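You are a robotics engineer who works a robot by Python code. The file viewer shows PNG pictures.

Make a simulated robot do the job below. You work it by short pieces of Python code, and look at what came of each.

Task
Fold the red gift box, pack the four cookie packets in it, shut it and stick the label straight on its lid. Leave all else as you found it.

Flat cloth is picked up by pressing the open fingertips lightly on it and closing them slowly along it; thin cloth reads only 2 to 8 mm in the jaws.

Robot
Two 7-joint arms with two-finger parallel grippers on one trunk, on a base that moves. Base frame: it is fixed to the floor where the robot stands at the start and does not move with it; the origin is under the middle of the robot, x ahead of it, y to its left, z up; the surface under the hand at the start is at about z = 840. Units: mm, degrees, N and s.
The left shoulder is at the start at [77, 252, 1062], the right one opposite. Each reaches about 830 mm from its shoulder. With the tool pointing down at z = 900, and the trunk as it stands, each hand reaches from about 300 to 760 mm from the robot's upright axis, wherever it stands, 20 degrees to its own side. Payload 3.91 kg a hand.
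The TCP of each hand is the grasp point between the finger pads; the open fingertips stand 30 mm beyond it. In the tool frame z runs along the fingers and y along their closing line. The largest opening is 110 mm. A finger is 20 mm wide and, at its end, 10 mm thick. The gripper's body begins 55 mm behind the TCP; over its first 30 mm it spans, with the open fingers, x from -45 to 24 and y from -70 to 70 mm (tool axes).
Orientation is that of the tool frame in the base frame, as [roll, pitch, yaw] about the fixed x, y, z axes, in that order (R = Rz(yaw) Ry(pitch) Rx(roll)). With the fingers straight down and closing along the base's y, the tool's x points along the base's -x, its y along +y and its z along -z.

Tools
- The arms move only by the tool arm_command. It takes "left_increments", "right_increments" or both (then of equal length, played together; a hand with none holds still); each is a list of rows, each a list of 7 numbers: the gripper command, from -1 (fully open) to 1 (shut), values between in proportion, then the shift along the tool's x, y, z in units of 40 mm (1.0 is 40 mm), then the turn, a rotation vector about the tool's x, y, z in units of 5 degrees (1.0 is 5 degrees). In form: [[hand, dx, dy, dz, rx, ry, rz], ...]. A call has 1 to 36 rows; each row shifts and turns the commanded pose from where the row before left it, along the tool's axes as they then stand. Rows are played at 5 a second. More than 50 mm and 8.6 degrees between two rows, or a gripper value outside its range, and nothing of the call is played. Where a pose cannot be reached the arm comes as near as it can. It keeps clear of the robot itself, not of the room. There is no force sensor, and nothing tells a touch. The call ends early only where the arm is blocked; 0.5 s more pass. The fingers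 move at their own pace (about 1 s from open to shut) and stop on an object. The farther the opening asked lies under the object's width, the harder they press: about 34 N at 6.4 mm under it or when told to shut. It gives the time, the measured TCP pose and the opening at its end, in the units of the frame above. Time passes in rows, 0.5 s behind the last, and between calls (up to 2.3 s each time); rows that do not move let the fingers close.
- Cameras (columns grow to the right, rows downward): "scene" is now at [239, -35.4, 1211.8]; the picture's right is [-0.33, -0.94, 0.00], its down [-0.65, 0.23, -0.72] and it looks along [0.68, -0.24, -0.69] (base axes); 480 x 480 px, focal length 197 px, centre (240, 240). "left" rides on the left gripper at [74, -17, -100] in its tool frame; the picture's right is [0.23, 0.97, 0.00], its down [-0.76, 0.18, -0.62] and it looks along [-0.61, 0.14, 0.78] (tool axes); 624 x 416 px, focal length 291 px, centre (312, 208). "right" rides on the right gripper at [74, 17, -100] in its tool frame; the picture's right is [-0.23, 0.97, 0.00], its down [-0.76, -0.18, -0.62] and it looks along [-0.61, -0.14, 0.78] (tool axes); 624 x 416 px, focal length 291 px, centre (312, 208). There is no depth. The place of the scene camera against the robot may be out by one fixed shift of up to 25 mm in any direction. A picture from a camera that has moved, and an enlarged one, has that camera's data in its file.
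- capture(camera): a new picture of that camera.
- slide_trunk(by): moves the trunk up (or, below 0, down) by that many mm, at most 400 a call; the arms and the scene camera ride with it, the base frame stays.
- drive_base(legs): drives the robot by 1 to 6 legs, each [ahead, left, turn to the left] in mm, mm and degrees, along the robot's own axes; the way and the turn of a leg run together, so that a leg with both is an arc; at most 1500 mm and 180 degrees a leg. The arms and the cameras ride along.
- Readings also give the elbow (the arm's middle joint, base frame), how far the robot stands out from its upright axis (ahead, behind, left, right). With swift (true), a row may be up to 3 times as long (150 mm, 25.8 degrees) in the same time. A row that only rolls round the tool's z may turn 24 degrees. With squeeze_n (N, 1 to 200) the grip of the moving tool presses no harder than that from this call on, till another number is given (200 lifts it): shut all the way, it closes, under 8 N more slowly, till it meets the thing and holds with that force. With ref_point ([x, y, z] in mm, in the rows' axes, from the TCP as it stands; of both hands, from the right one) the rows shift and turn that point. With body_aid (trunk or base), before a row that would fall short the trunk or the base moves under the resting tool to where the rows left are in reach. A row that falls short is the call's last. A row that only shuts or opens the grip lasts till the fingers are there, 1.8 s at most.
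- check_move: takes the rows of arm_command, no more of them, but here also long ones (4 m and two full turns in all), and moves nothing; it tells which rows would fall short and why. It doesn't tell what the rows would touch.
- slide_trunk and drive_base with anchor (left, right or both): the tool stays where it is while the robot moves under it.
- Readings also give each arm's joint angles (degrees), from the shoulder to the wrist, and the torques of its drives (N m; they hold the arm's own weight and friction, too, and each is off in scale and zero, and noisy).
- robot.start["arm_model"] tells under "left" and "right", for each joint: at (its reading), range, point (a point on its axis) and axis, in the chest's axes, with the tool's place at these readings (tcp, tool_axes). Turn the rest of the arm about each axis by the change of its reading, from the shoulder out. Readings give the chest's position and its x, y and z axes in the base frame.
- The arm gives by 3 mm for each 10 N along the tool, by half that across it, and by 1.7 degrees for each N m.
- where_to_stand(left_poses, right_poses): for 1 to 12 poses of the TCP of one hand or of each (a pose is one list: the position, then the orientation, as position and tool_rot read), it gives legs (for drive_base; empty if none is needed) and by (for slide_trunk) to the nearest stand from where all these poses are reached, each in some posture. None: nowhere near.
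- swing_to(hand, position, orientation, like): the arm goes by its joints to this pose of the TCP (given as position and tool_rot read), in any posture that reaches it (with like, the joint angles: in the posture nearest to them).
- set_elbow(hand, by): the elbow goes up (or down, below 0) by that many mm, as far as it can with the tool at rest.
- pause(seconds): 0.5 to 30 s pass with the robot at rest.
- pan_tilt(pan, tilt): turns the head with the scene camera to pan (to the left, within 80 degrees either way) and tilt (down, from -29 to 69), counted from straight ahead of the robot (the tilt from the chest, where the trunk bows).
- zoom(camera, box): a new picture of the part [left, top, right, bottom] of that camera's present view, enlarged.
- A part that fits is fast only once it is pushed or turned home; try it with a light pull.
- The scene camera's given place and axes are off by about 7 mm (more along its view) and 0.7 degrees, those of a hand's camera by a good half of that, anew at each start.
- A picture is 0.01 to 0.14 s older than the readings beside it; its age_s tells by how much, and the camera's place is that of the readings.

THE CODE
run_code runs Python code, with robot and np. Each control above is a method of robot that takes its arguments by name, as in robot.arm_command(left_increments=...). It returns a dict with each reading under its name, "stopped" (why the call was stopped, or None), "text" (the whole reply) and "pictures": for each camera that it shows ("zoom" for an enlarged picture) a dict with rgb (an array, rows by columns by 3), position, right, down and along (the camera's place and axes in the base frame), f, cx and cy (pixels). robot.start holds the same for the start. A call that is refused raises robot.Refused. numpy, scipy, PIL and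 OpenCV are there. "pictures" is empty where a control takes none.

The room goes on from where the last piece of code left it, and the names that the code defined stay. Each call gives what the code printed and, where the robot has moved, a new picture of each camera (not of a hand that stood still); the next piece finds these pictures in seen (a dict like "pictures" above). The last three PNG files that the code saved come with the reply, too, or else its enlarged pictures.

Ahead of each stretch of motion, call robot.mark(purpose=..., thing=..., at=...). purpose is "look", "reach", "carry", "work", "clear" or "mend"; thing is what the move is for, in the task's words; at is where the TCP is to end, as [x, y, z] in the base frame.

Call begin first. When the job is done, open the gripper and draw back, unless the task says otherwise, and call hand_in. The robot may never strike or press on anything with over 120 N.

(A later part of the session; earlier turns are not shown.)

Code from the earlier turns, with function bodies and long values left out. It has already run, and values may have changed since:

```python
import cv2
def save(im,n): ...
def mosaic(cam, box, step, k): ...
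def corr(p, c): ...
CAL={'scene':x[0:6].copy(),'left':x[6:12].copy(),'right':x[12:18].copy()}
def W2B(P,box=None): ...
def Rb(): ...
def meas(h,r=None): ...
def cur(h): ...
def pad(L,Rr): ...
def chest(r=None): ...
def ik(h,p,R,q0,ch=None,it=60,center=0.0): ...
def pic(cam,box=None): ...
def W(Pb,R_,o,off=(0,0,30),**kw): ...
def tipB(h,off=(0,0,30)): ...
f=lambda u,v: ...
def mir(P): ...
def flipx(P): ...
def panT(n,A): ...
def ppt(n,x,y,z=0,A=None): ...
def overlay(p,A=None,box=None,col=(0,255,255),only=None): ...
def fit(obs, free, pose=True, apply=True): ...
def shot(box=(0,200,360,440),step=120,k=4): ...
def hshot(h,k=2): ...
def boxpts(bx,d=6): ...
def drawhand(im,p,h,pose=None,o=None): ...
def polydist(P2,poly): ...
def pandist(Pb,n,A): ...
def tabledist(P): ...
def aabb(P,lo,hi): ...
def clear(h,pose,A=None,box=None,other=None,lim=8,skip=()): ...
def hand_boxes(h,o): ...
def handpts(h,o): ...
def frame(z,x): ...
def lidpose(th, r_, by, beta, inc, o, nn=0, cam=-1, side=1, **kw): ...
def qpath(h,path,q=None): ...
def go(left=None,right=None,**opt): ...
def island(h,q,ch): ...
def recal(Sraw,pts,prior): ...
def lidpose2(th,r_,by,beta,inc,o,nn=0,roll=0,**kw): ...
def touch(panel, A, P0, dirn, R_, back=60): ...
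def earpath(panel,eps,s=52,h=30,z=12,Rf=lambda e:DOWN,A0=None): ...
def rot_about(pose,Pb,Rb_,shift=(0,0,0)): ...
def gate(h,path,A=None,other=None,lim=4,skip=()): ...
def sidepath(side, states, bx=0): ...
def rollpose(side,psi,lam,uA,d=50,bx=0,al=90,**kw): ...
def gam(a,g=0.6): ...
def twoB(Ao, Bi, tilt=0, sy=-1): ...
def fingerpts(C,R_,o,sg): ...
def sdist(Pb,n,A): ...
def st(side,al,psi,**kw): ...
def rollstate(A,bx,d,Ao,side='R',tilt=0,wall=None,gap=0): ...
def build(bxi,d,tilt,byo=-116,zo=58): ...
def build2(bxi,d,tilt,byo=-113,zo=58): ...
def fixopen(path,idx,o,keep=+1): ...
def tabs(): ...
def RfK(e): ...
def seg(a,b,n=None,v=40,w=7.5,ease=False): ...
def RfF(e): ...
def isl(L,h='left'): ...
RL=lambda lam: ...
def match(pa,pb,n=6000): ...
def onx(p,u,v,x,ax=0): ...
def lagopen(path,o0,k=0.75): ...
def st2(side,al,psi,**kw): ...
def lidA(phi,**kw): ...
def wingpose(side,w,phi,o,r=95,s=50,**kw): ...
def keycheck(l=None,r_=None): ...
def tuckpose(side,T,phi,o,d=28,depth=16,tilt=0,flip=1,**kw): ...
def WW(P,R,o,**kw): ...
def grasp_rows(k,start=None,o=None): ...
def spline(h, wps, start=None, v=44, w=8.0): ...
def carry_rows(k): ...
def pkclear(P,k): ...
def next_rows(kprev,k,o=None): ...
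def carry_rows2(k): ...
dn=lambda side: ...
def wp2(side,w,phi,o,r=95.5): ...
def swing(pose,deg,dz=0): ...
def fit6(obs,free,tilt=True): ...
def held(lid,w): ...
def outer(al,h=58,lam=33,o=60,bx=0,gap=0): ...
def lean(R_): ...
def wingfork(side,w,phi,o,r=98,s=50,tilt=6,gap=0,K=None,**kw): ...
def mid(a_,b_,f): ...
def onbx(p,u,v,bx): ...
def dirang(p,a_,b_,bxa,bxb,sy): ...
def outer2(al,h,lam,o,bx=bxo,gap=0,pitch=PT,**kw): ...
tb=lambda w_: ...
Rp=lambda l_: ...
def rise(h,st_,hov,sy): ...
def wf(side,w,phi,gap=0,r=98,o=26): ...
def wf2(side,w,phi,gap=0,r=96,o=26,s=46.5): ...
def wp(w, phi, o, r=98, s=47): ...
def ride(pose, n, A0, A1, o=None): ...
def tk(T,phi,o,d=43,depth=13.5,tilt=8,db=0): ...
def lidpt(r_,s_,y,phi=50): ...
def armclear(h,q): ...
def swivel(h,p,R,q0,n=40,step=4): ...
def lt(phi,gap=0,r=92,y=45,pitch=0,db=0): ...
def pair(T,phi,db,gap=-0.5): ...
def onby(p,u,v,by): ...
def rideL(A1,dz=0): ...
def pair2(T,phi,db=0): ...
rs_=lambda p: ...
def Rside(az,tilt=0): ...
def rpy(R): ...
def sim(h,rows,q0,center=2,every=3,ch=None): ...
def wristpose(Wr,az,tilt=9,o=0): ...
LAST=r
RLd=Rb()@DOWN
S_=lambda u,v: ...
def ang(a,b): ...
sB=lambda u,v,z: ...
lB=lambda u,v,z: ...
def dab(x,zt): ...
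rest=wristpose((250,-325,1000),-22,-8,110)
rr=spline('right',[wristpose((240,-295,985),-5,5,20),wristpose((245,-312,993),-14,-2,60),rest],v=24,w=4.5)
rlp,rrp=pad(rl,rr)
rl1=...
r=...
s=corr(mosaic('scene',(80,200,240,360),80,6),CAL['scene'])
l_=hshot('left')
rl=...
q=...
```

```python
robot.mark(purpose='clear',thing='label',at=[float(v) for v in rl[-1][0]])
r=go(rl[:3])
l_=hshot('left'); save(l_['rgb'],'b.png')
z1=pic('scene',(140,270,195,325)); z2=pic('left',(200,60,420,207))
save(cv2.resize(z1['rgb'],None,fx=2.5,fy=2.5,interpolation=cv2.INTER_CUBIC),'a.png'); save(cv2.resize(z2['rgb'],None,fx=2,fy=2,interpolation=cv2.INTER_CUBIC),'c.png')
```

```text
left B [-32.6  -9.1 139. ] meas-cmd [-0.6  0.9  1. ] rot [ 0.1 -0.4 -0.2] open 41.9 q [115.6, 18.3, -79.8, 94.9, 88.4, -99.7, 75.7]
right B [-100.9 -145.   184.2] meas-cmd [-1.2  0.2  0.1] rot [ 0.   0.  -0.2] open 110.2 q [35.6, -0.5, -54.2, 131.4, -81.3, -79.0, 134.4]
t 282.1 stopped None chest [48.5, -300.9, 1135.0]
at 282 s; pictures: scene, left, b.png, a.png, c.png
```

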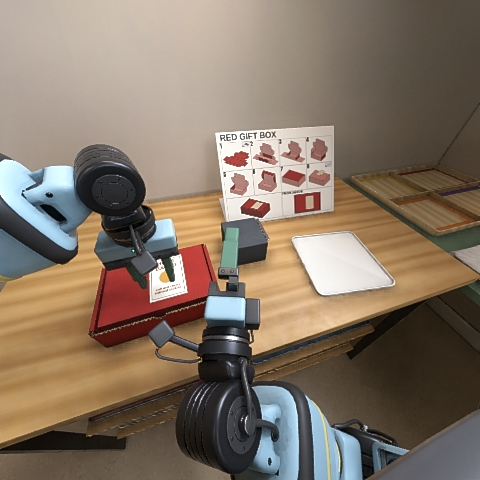

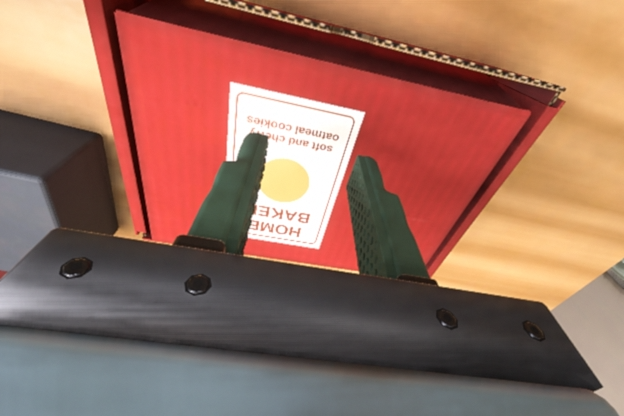

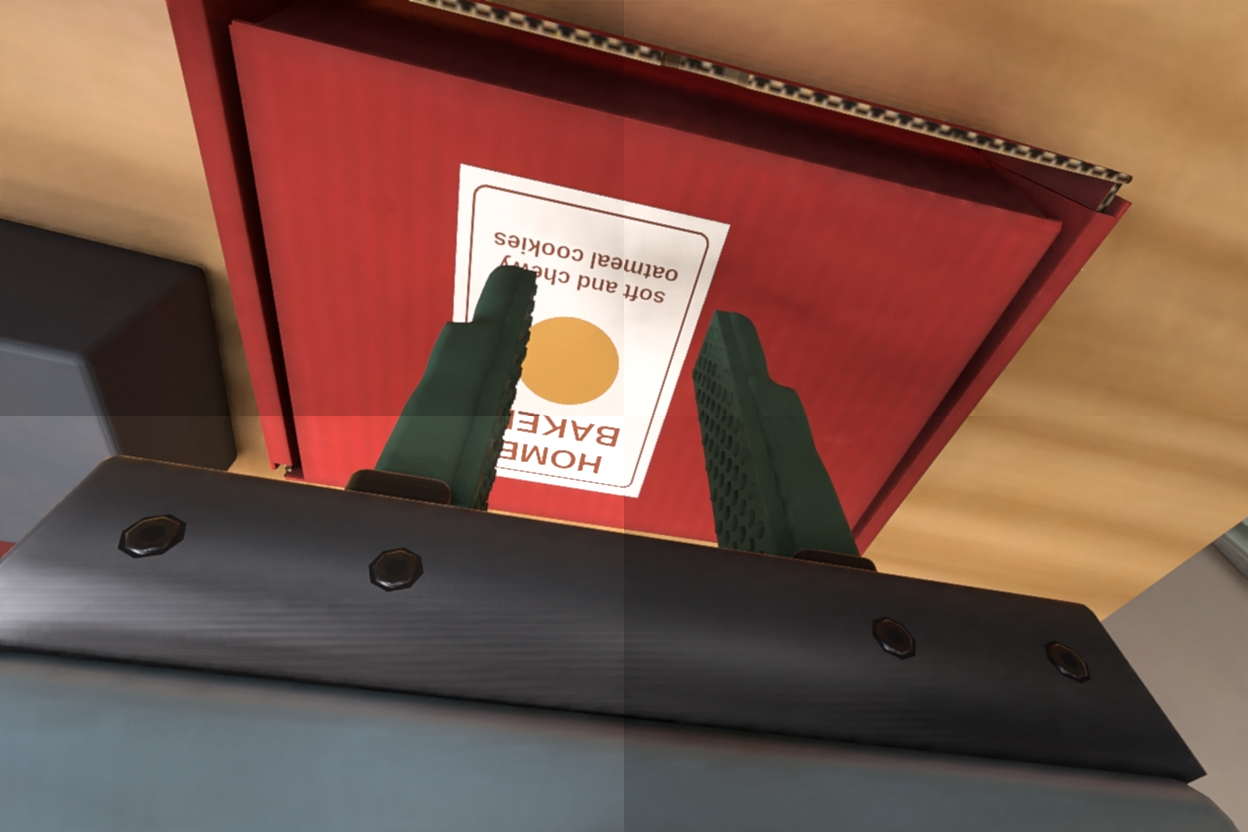

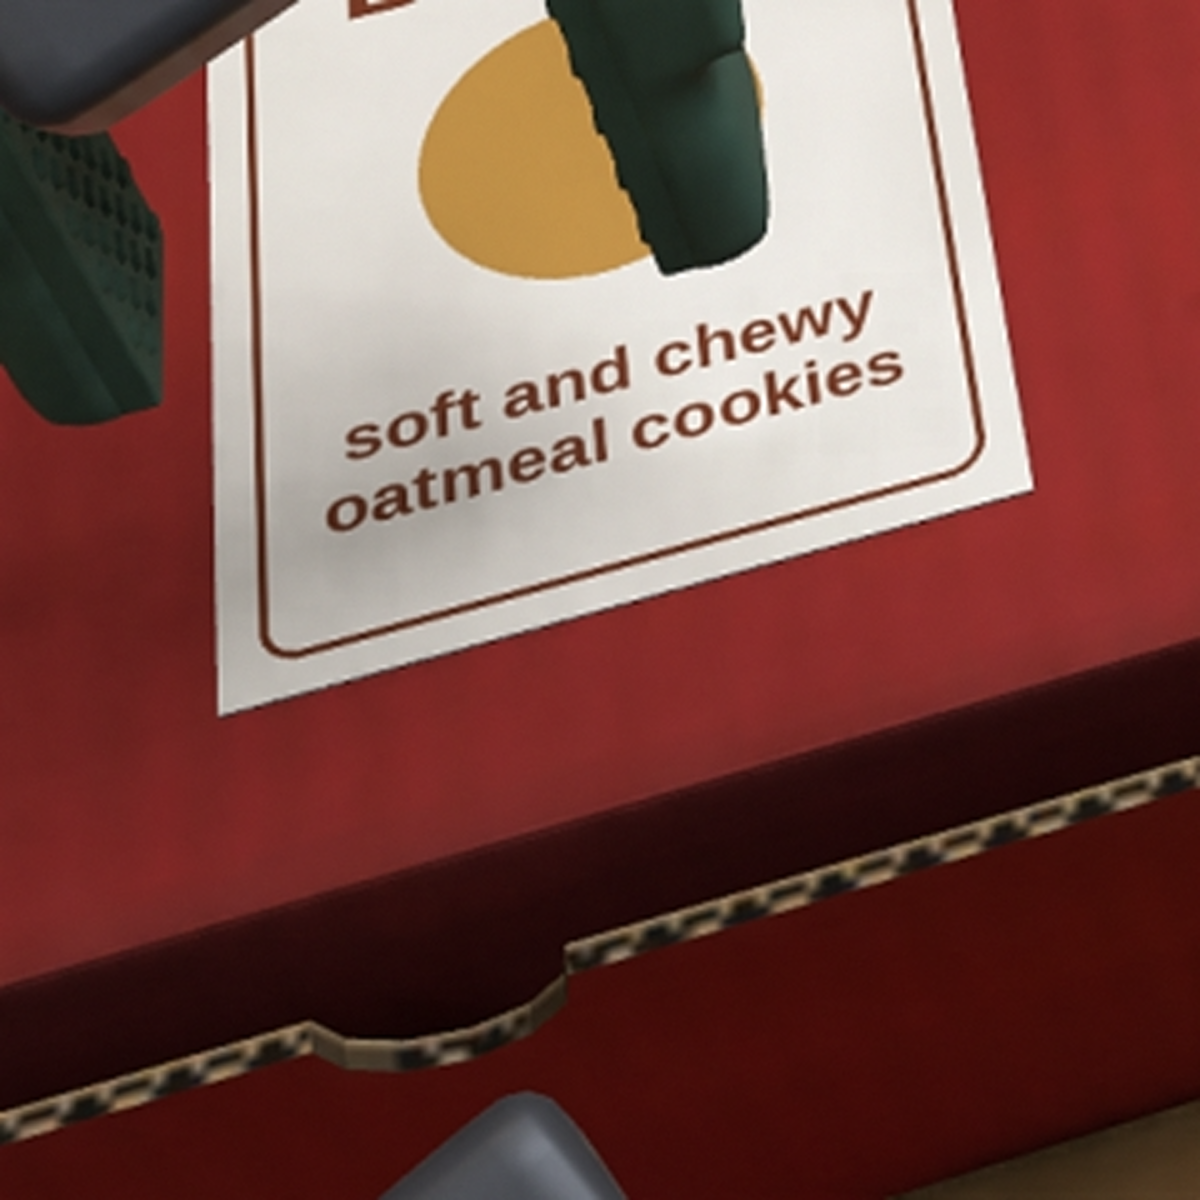

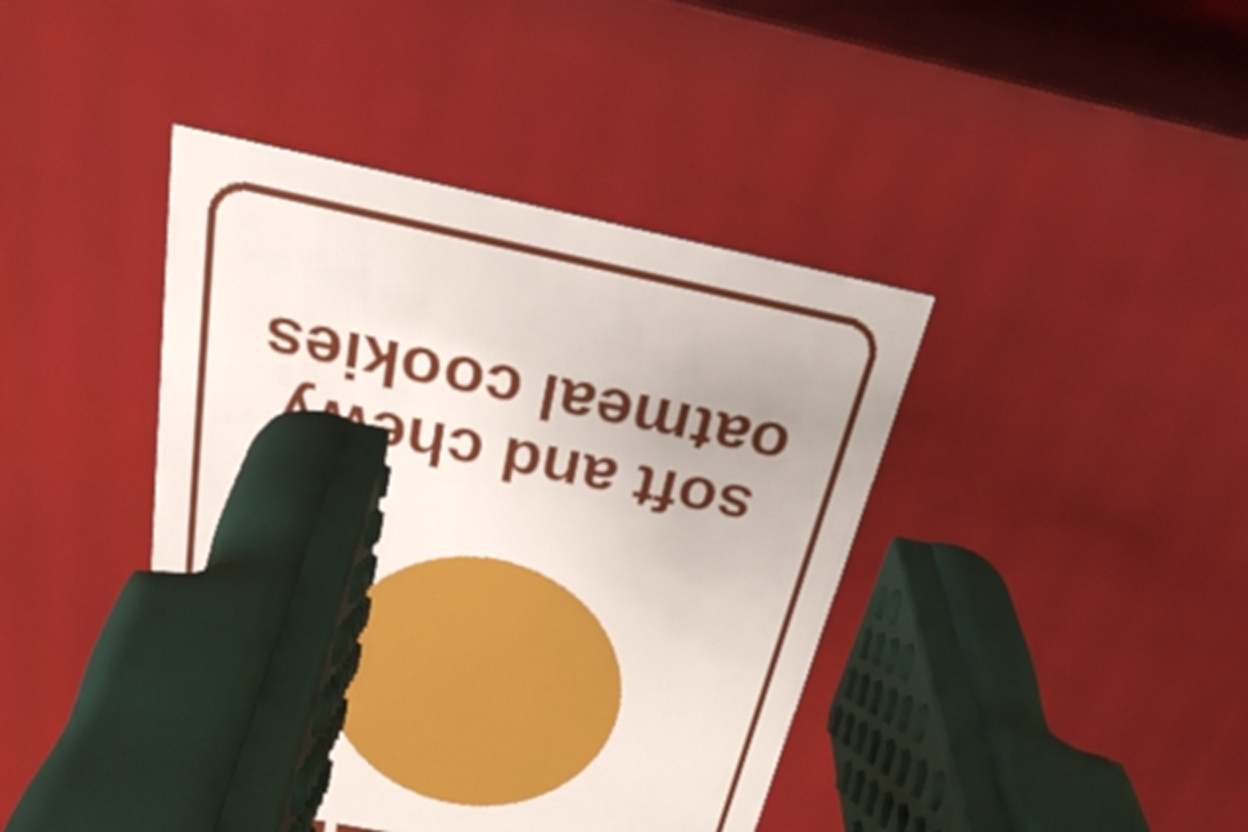

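```python
r=go(rl[3:])
s=corr(mosaic('scene',(80,200,240,360),80,6),CAL['scene']); save(cv2.resize(s['rgb'],None,fx=1.5,fy=1.5,interpolation=cv2.INTER_CUBIC),'a.png')
l_=hshot('left'); save(l_['rgb'],'b.png'); HR=hshot('right'); save(HR['rgb'],'c.png')
```

```text
left B [-25.1 145.3 205.3] meas-cmd [-0.1  0.3  0.3] rot [-0.  -0.4 -0.2] open 109.6 q [123.2, 40.6, -78.8, 102.0, 97.2, -103.4, 62.0]
right B [-100.7 -145.2  184.2] meas-cmd [-1.1 -0.   0.1] rot [ 0.   0.  -0.2] open 110.2 q [35.2, -0.2, -54.2, 131.1, -81.4, -79.0, 135.0]
t 283.5 stopped None chest [48.3, -301.5, 1137.7]
at 283 s; pictures: scene, left, a.png, b.png, c.png
```

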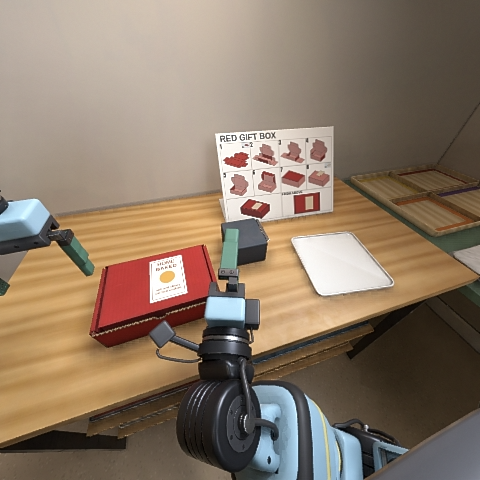

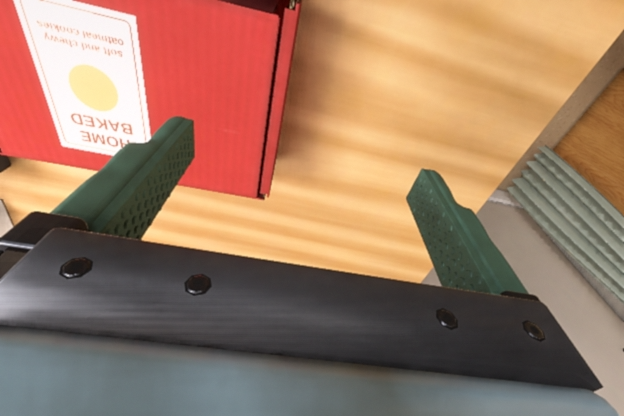

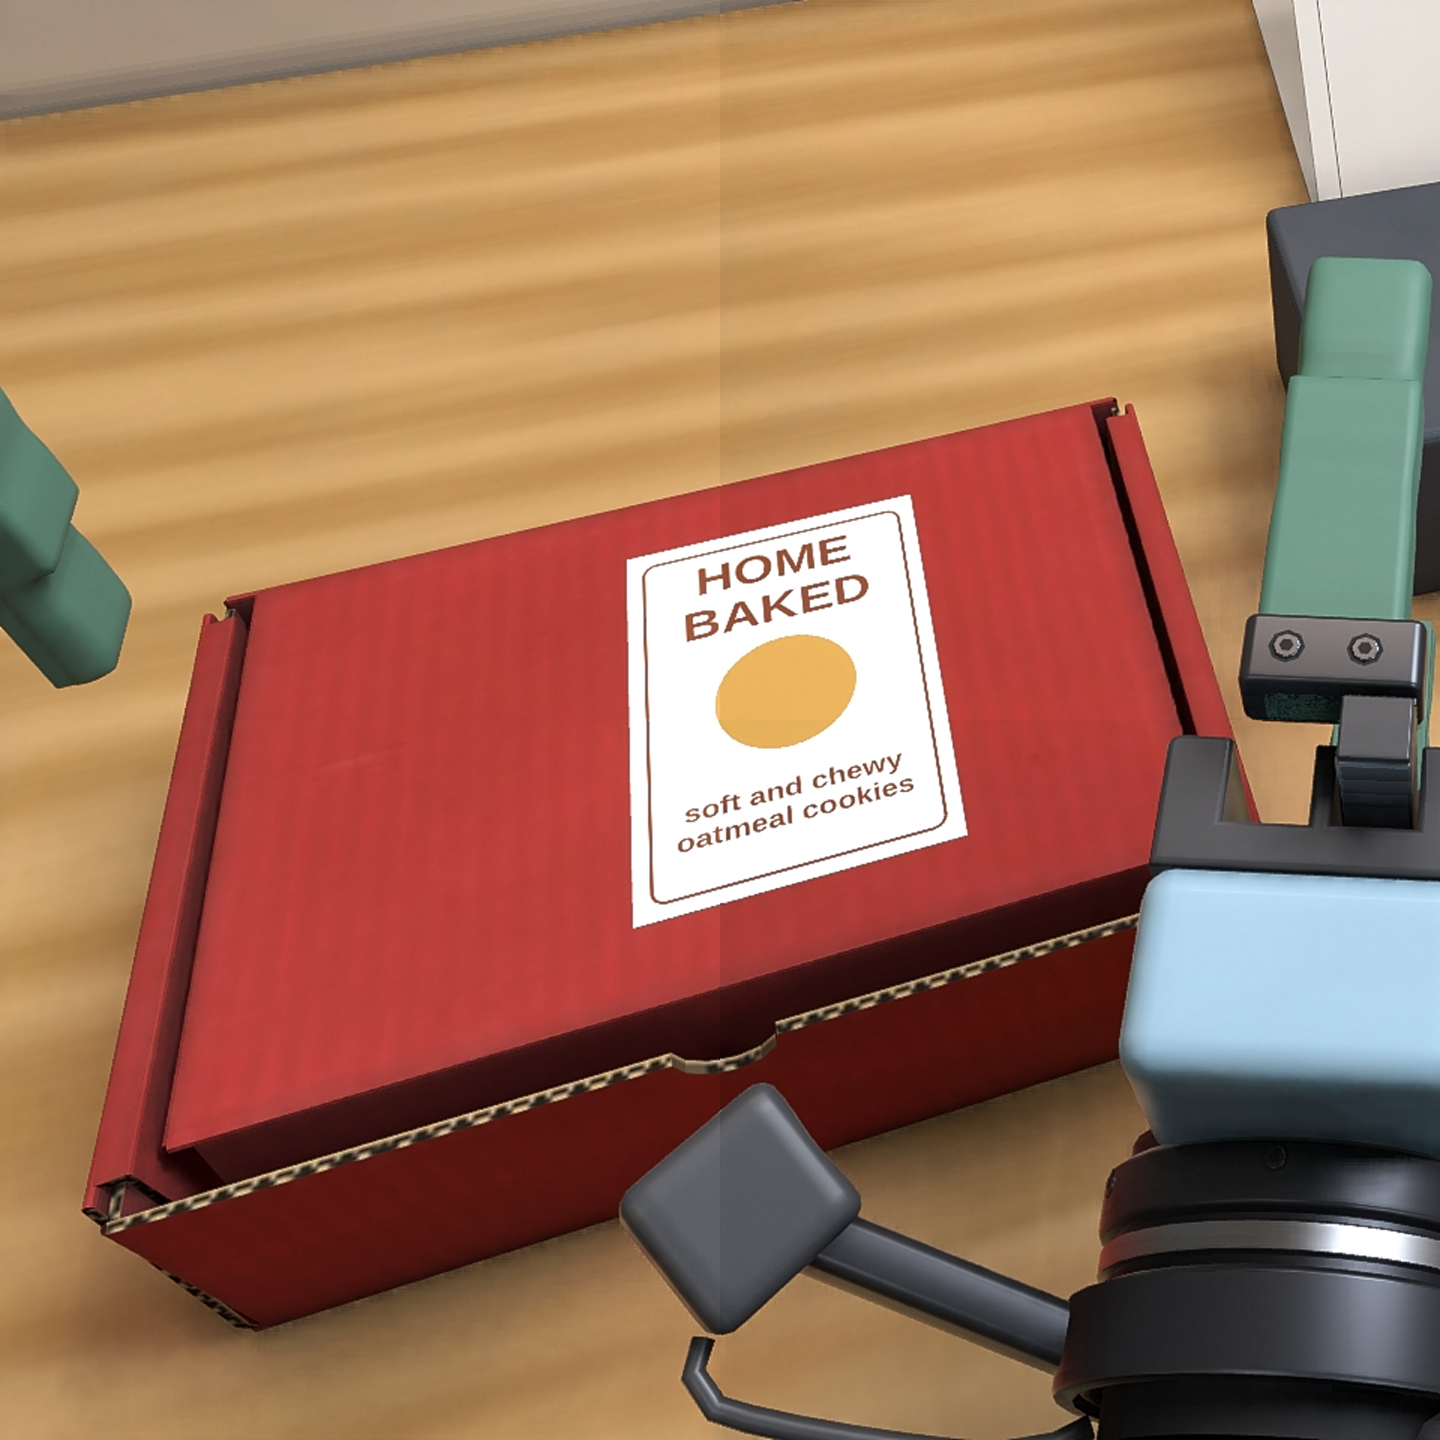

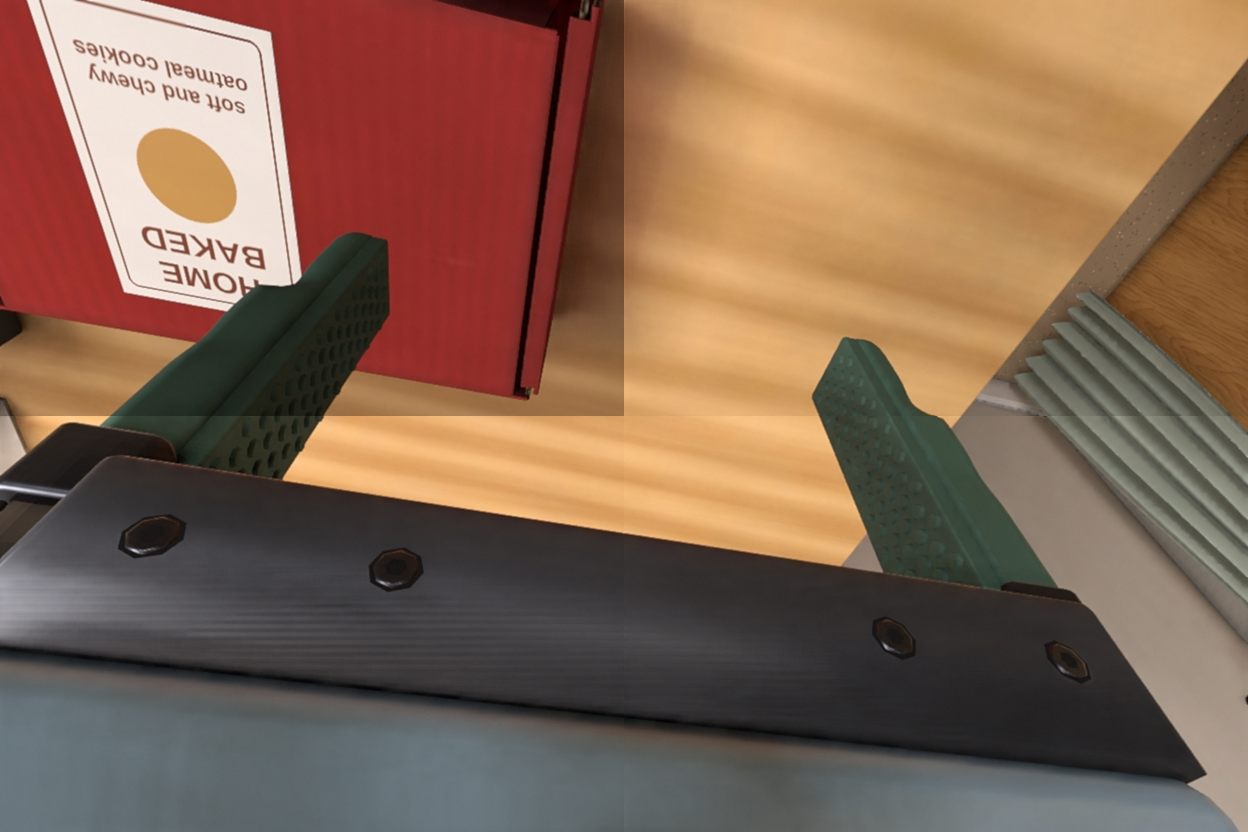

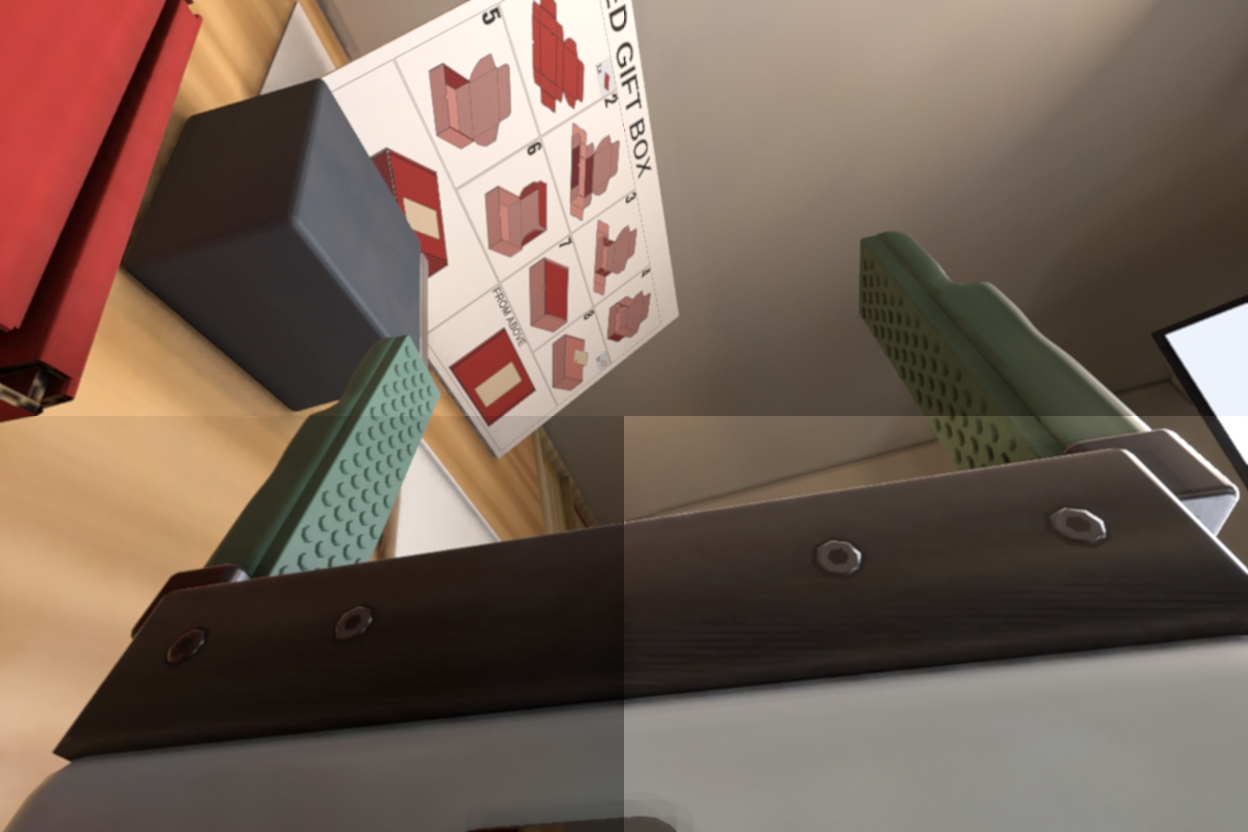

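```python
a,b,c_,d=sB(627,559,916),sB(910,494,916),sB(633,928,913),sB(967,834,913)
print('label',a.round(1),b.round(1),c_.round(1),d.round(1),'far',ang(a,b),'near',ang(c_,d),'axis',np.degrees(np.arctan2((a+b-c_-d)[1],(a+b-c_-d)[0])).round(2),'centre',((a+b+c_+d)/4).round(1))
a,b,c_,d=sB(225,600,916),sB(1117,398,916),sB(166,1150,912.5),sB(1150,860,912.5)
print('lid',a.round(1),b.round(1),c_.round(1),d.round(1),'back',ang(a,b),'front',ang(c_,d))
for h in('left','right'):
    p,R=meas(h); print(h,{k:round(float(aabb(W2B(p+P@R.T),(-87,-126,-2),(87,126,76)).min())) for k,P in handpts(h,110).items()})
s0=robot.start['pictures']['scene']; save(np.hstack([s0['rgb'],pic('scene')['rgb']]),'a.png')
```

```text
label [63.9 18.5 73.7] [ 63.7 -57.4  73.7] [-49.5  18.9  70.7] [-49.2 -57.3  70.7] far -0.15 near 0.2 axis -0.12 centre [  7.2 -19.3  72.2]
lid [ 82.8 119.9  73.7] [  83.3 -120.4   73.7] [-71.1 112.   70.2] [-69.8 -97.5  70.2] back 0.11 front 0.36
left {'tip': 99, 'fing': 124, 'rail': 184, 'house': 204, 'xbox': 191, 'cam': 221, 'strut': 241, 'flange': 241, 'wrist': 273}
right {'tip': 47, 'fing': 40, 'rail': 66, 'house': 79, 'xbox': 115, 'cam': 116, 'strut': 119, 'flange': 118, 'wrist': 158}
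at 283 s; pictures: a.png
```

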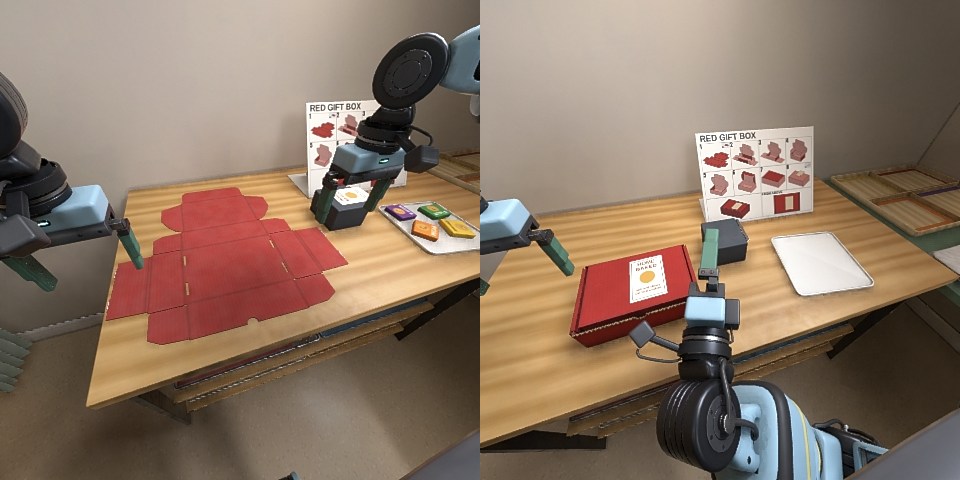

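```python
rest=wristpose((255,-320,1005),-28,-26,110)
rr=spline('right',[rest],v=24,w=5)
robot.mark(purpose='clear',thing='red gift box',at=[float(v) for v in rest[0]])
r=go(right=rr)
p,R=meas('right'); print(min(float(aabb(W2B(p+P@R.T),(-87,-126,-2),(87,126,76)).min()) for k,P in handpts('right',110).items()))
s=corr(mosaic('scene',(80,200,240,360),80,6),CAL['scene']); save(cv2.resize(s['rgb'],None,fx=1.5,fy=1.5,interpolation=cv2.INTER_CUBIC),'a.png')
```

```text
left B [-25.3 145.5 205.2] meas-cmd [-0.3  0.5  0.2] rot [ 0.1 -0.4 -0.2] open 109.6 q [123.5, 40.5, -78.7, 101.9, 97.3, -103.7, 62.1]
right B [-119.8 -149.7  245.8] meas-cmd [-1.5  0.2 -0.2] rot [-0.2 -0.2 -0.1] open 110.2 q [42.1, 2.2, -57.6, 130.3, -95.4, -77.4, 136.0]
t 284.9 stopped None chest [47.9, -301.3, 1135.8]
93.97163537561026
at 285 s; pictures: scene, right, a.png
```

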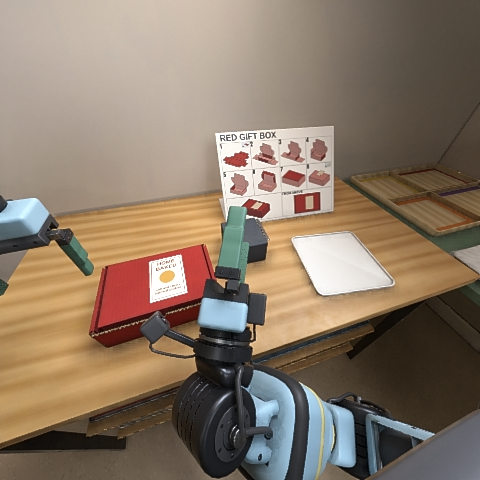

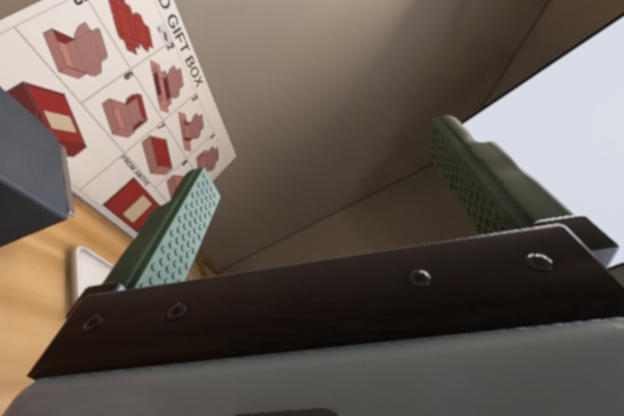

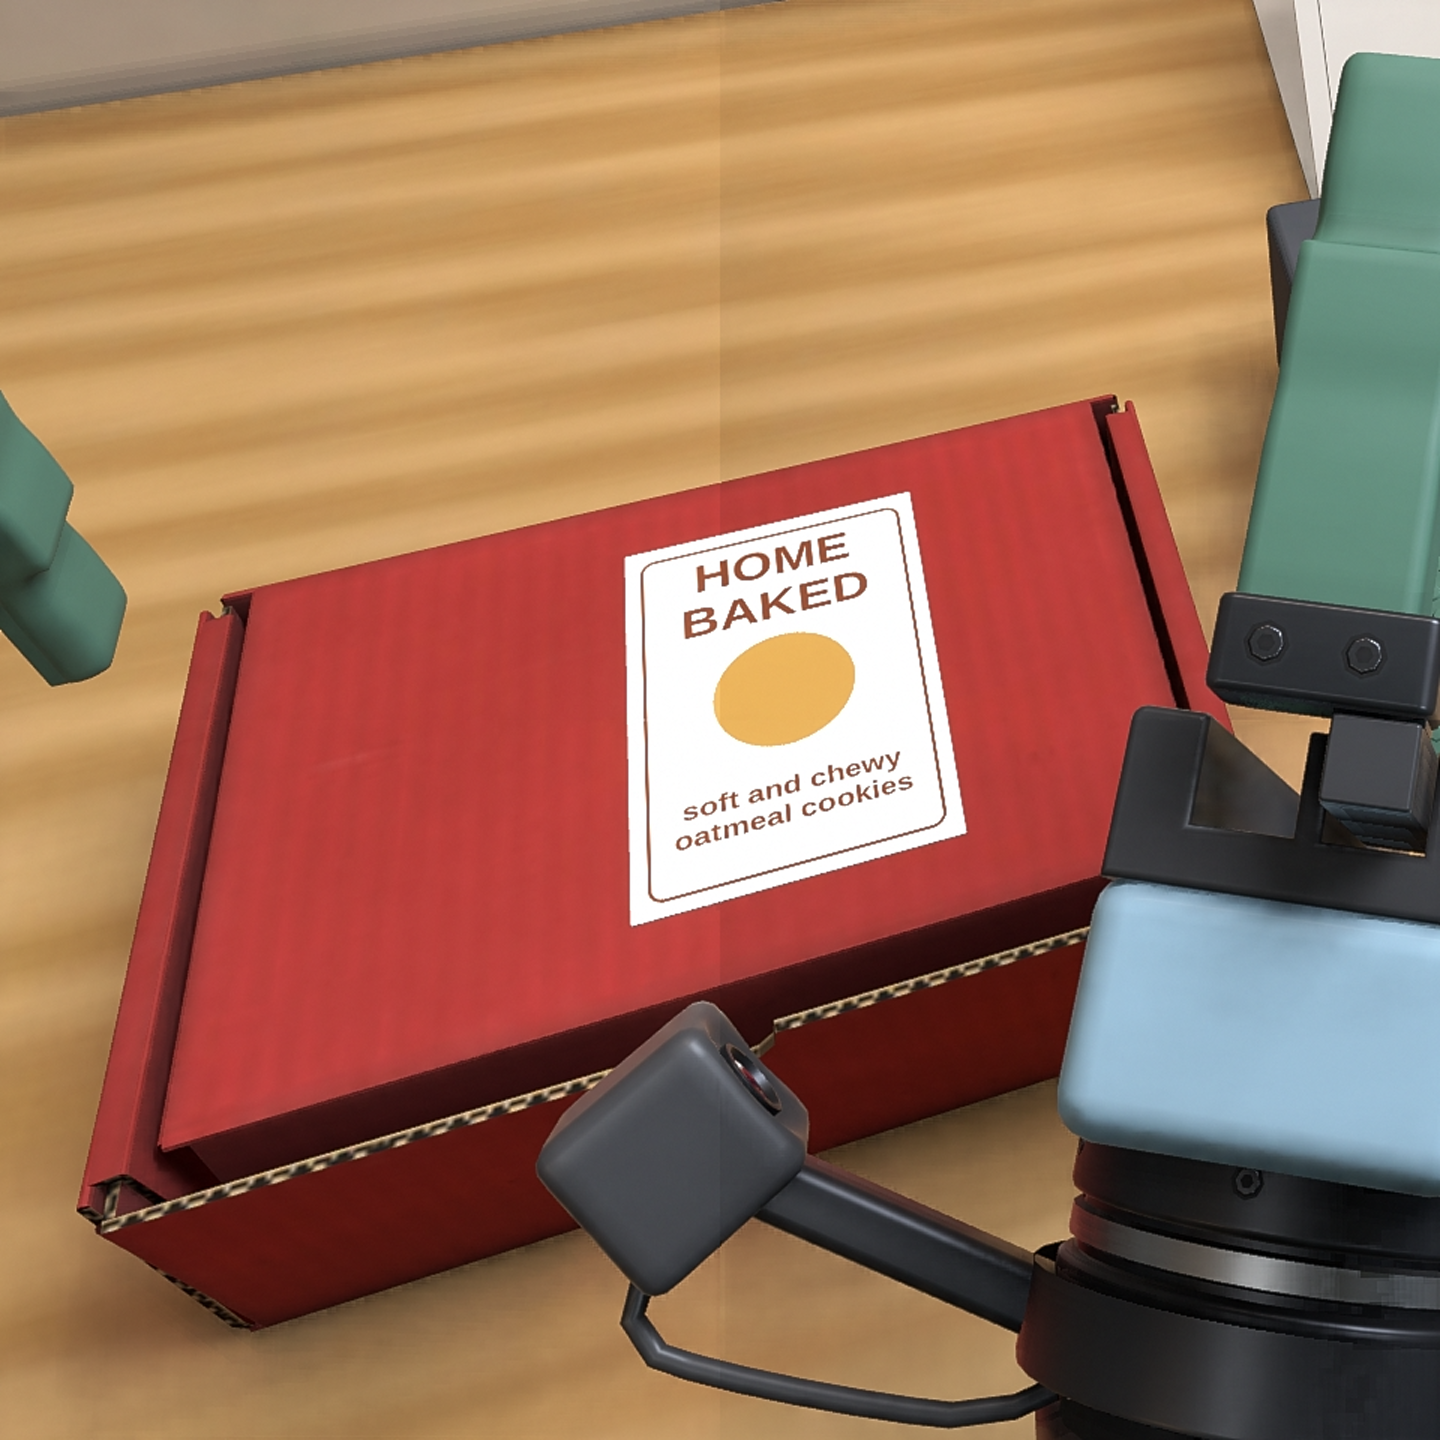

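Request:
hand_in()

```text
Handed in.
```

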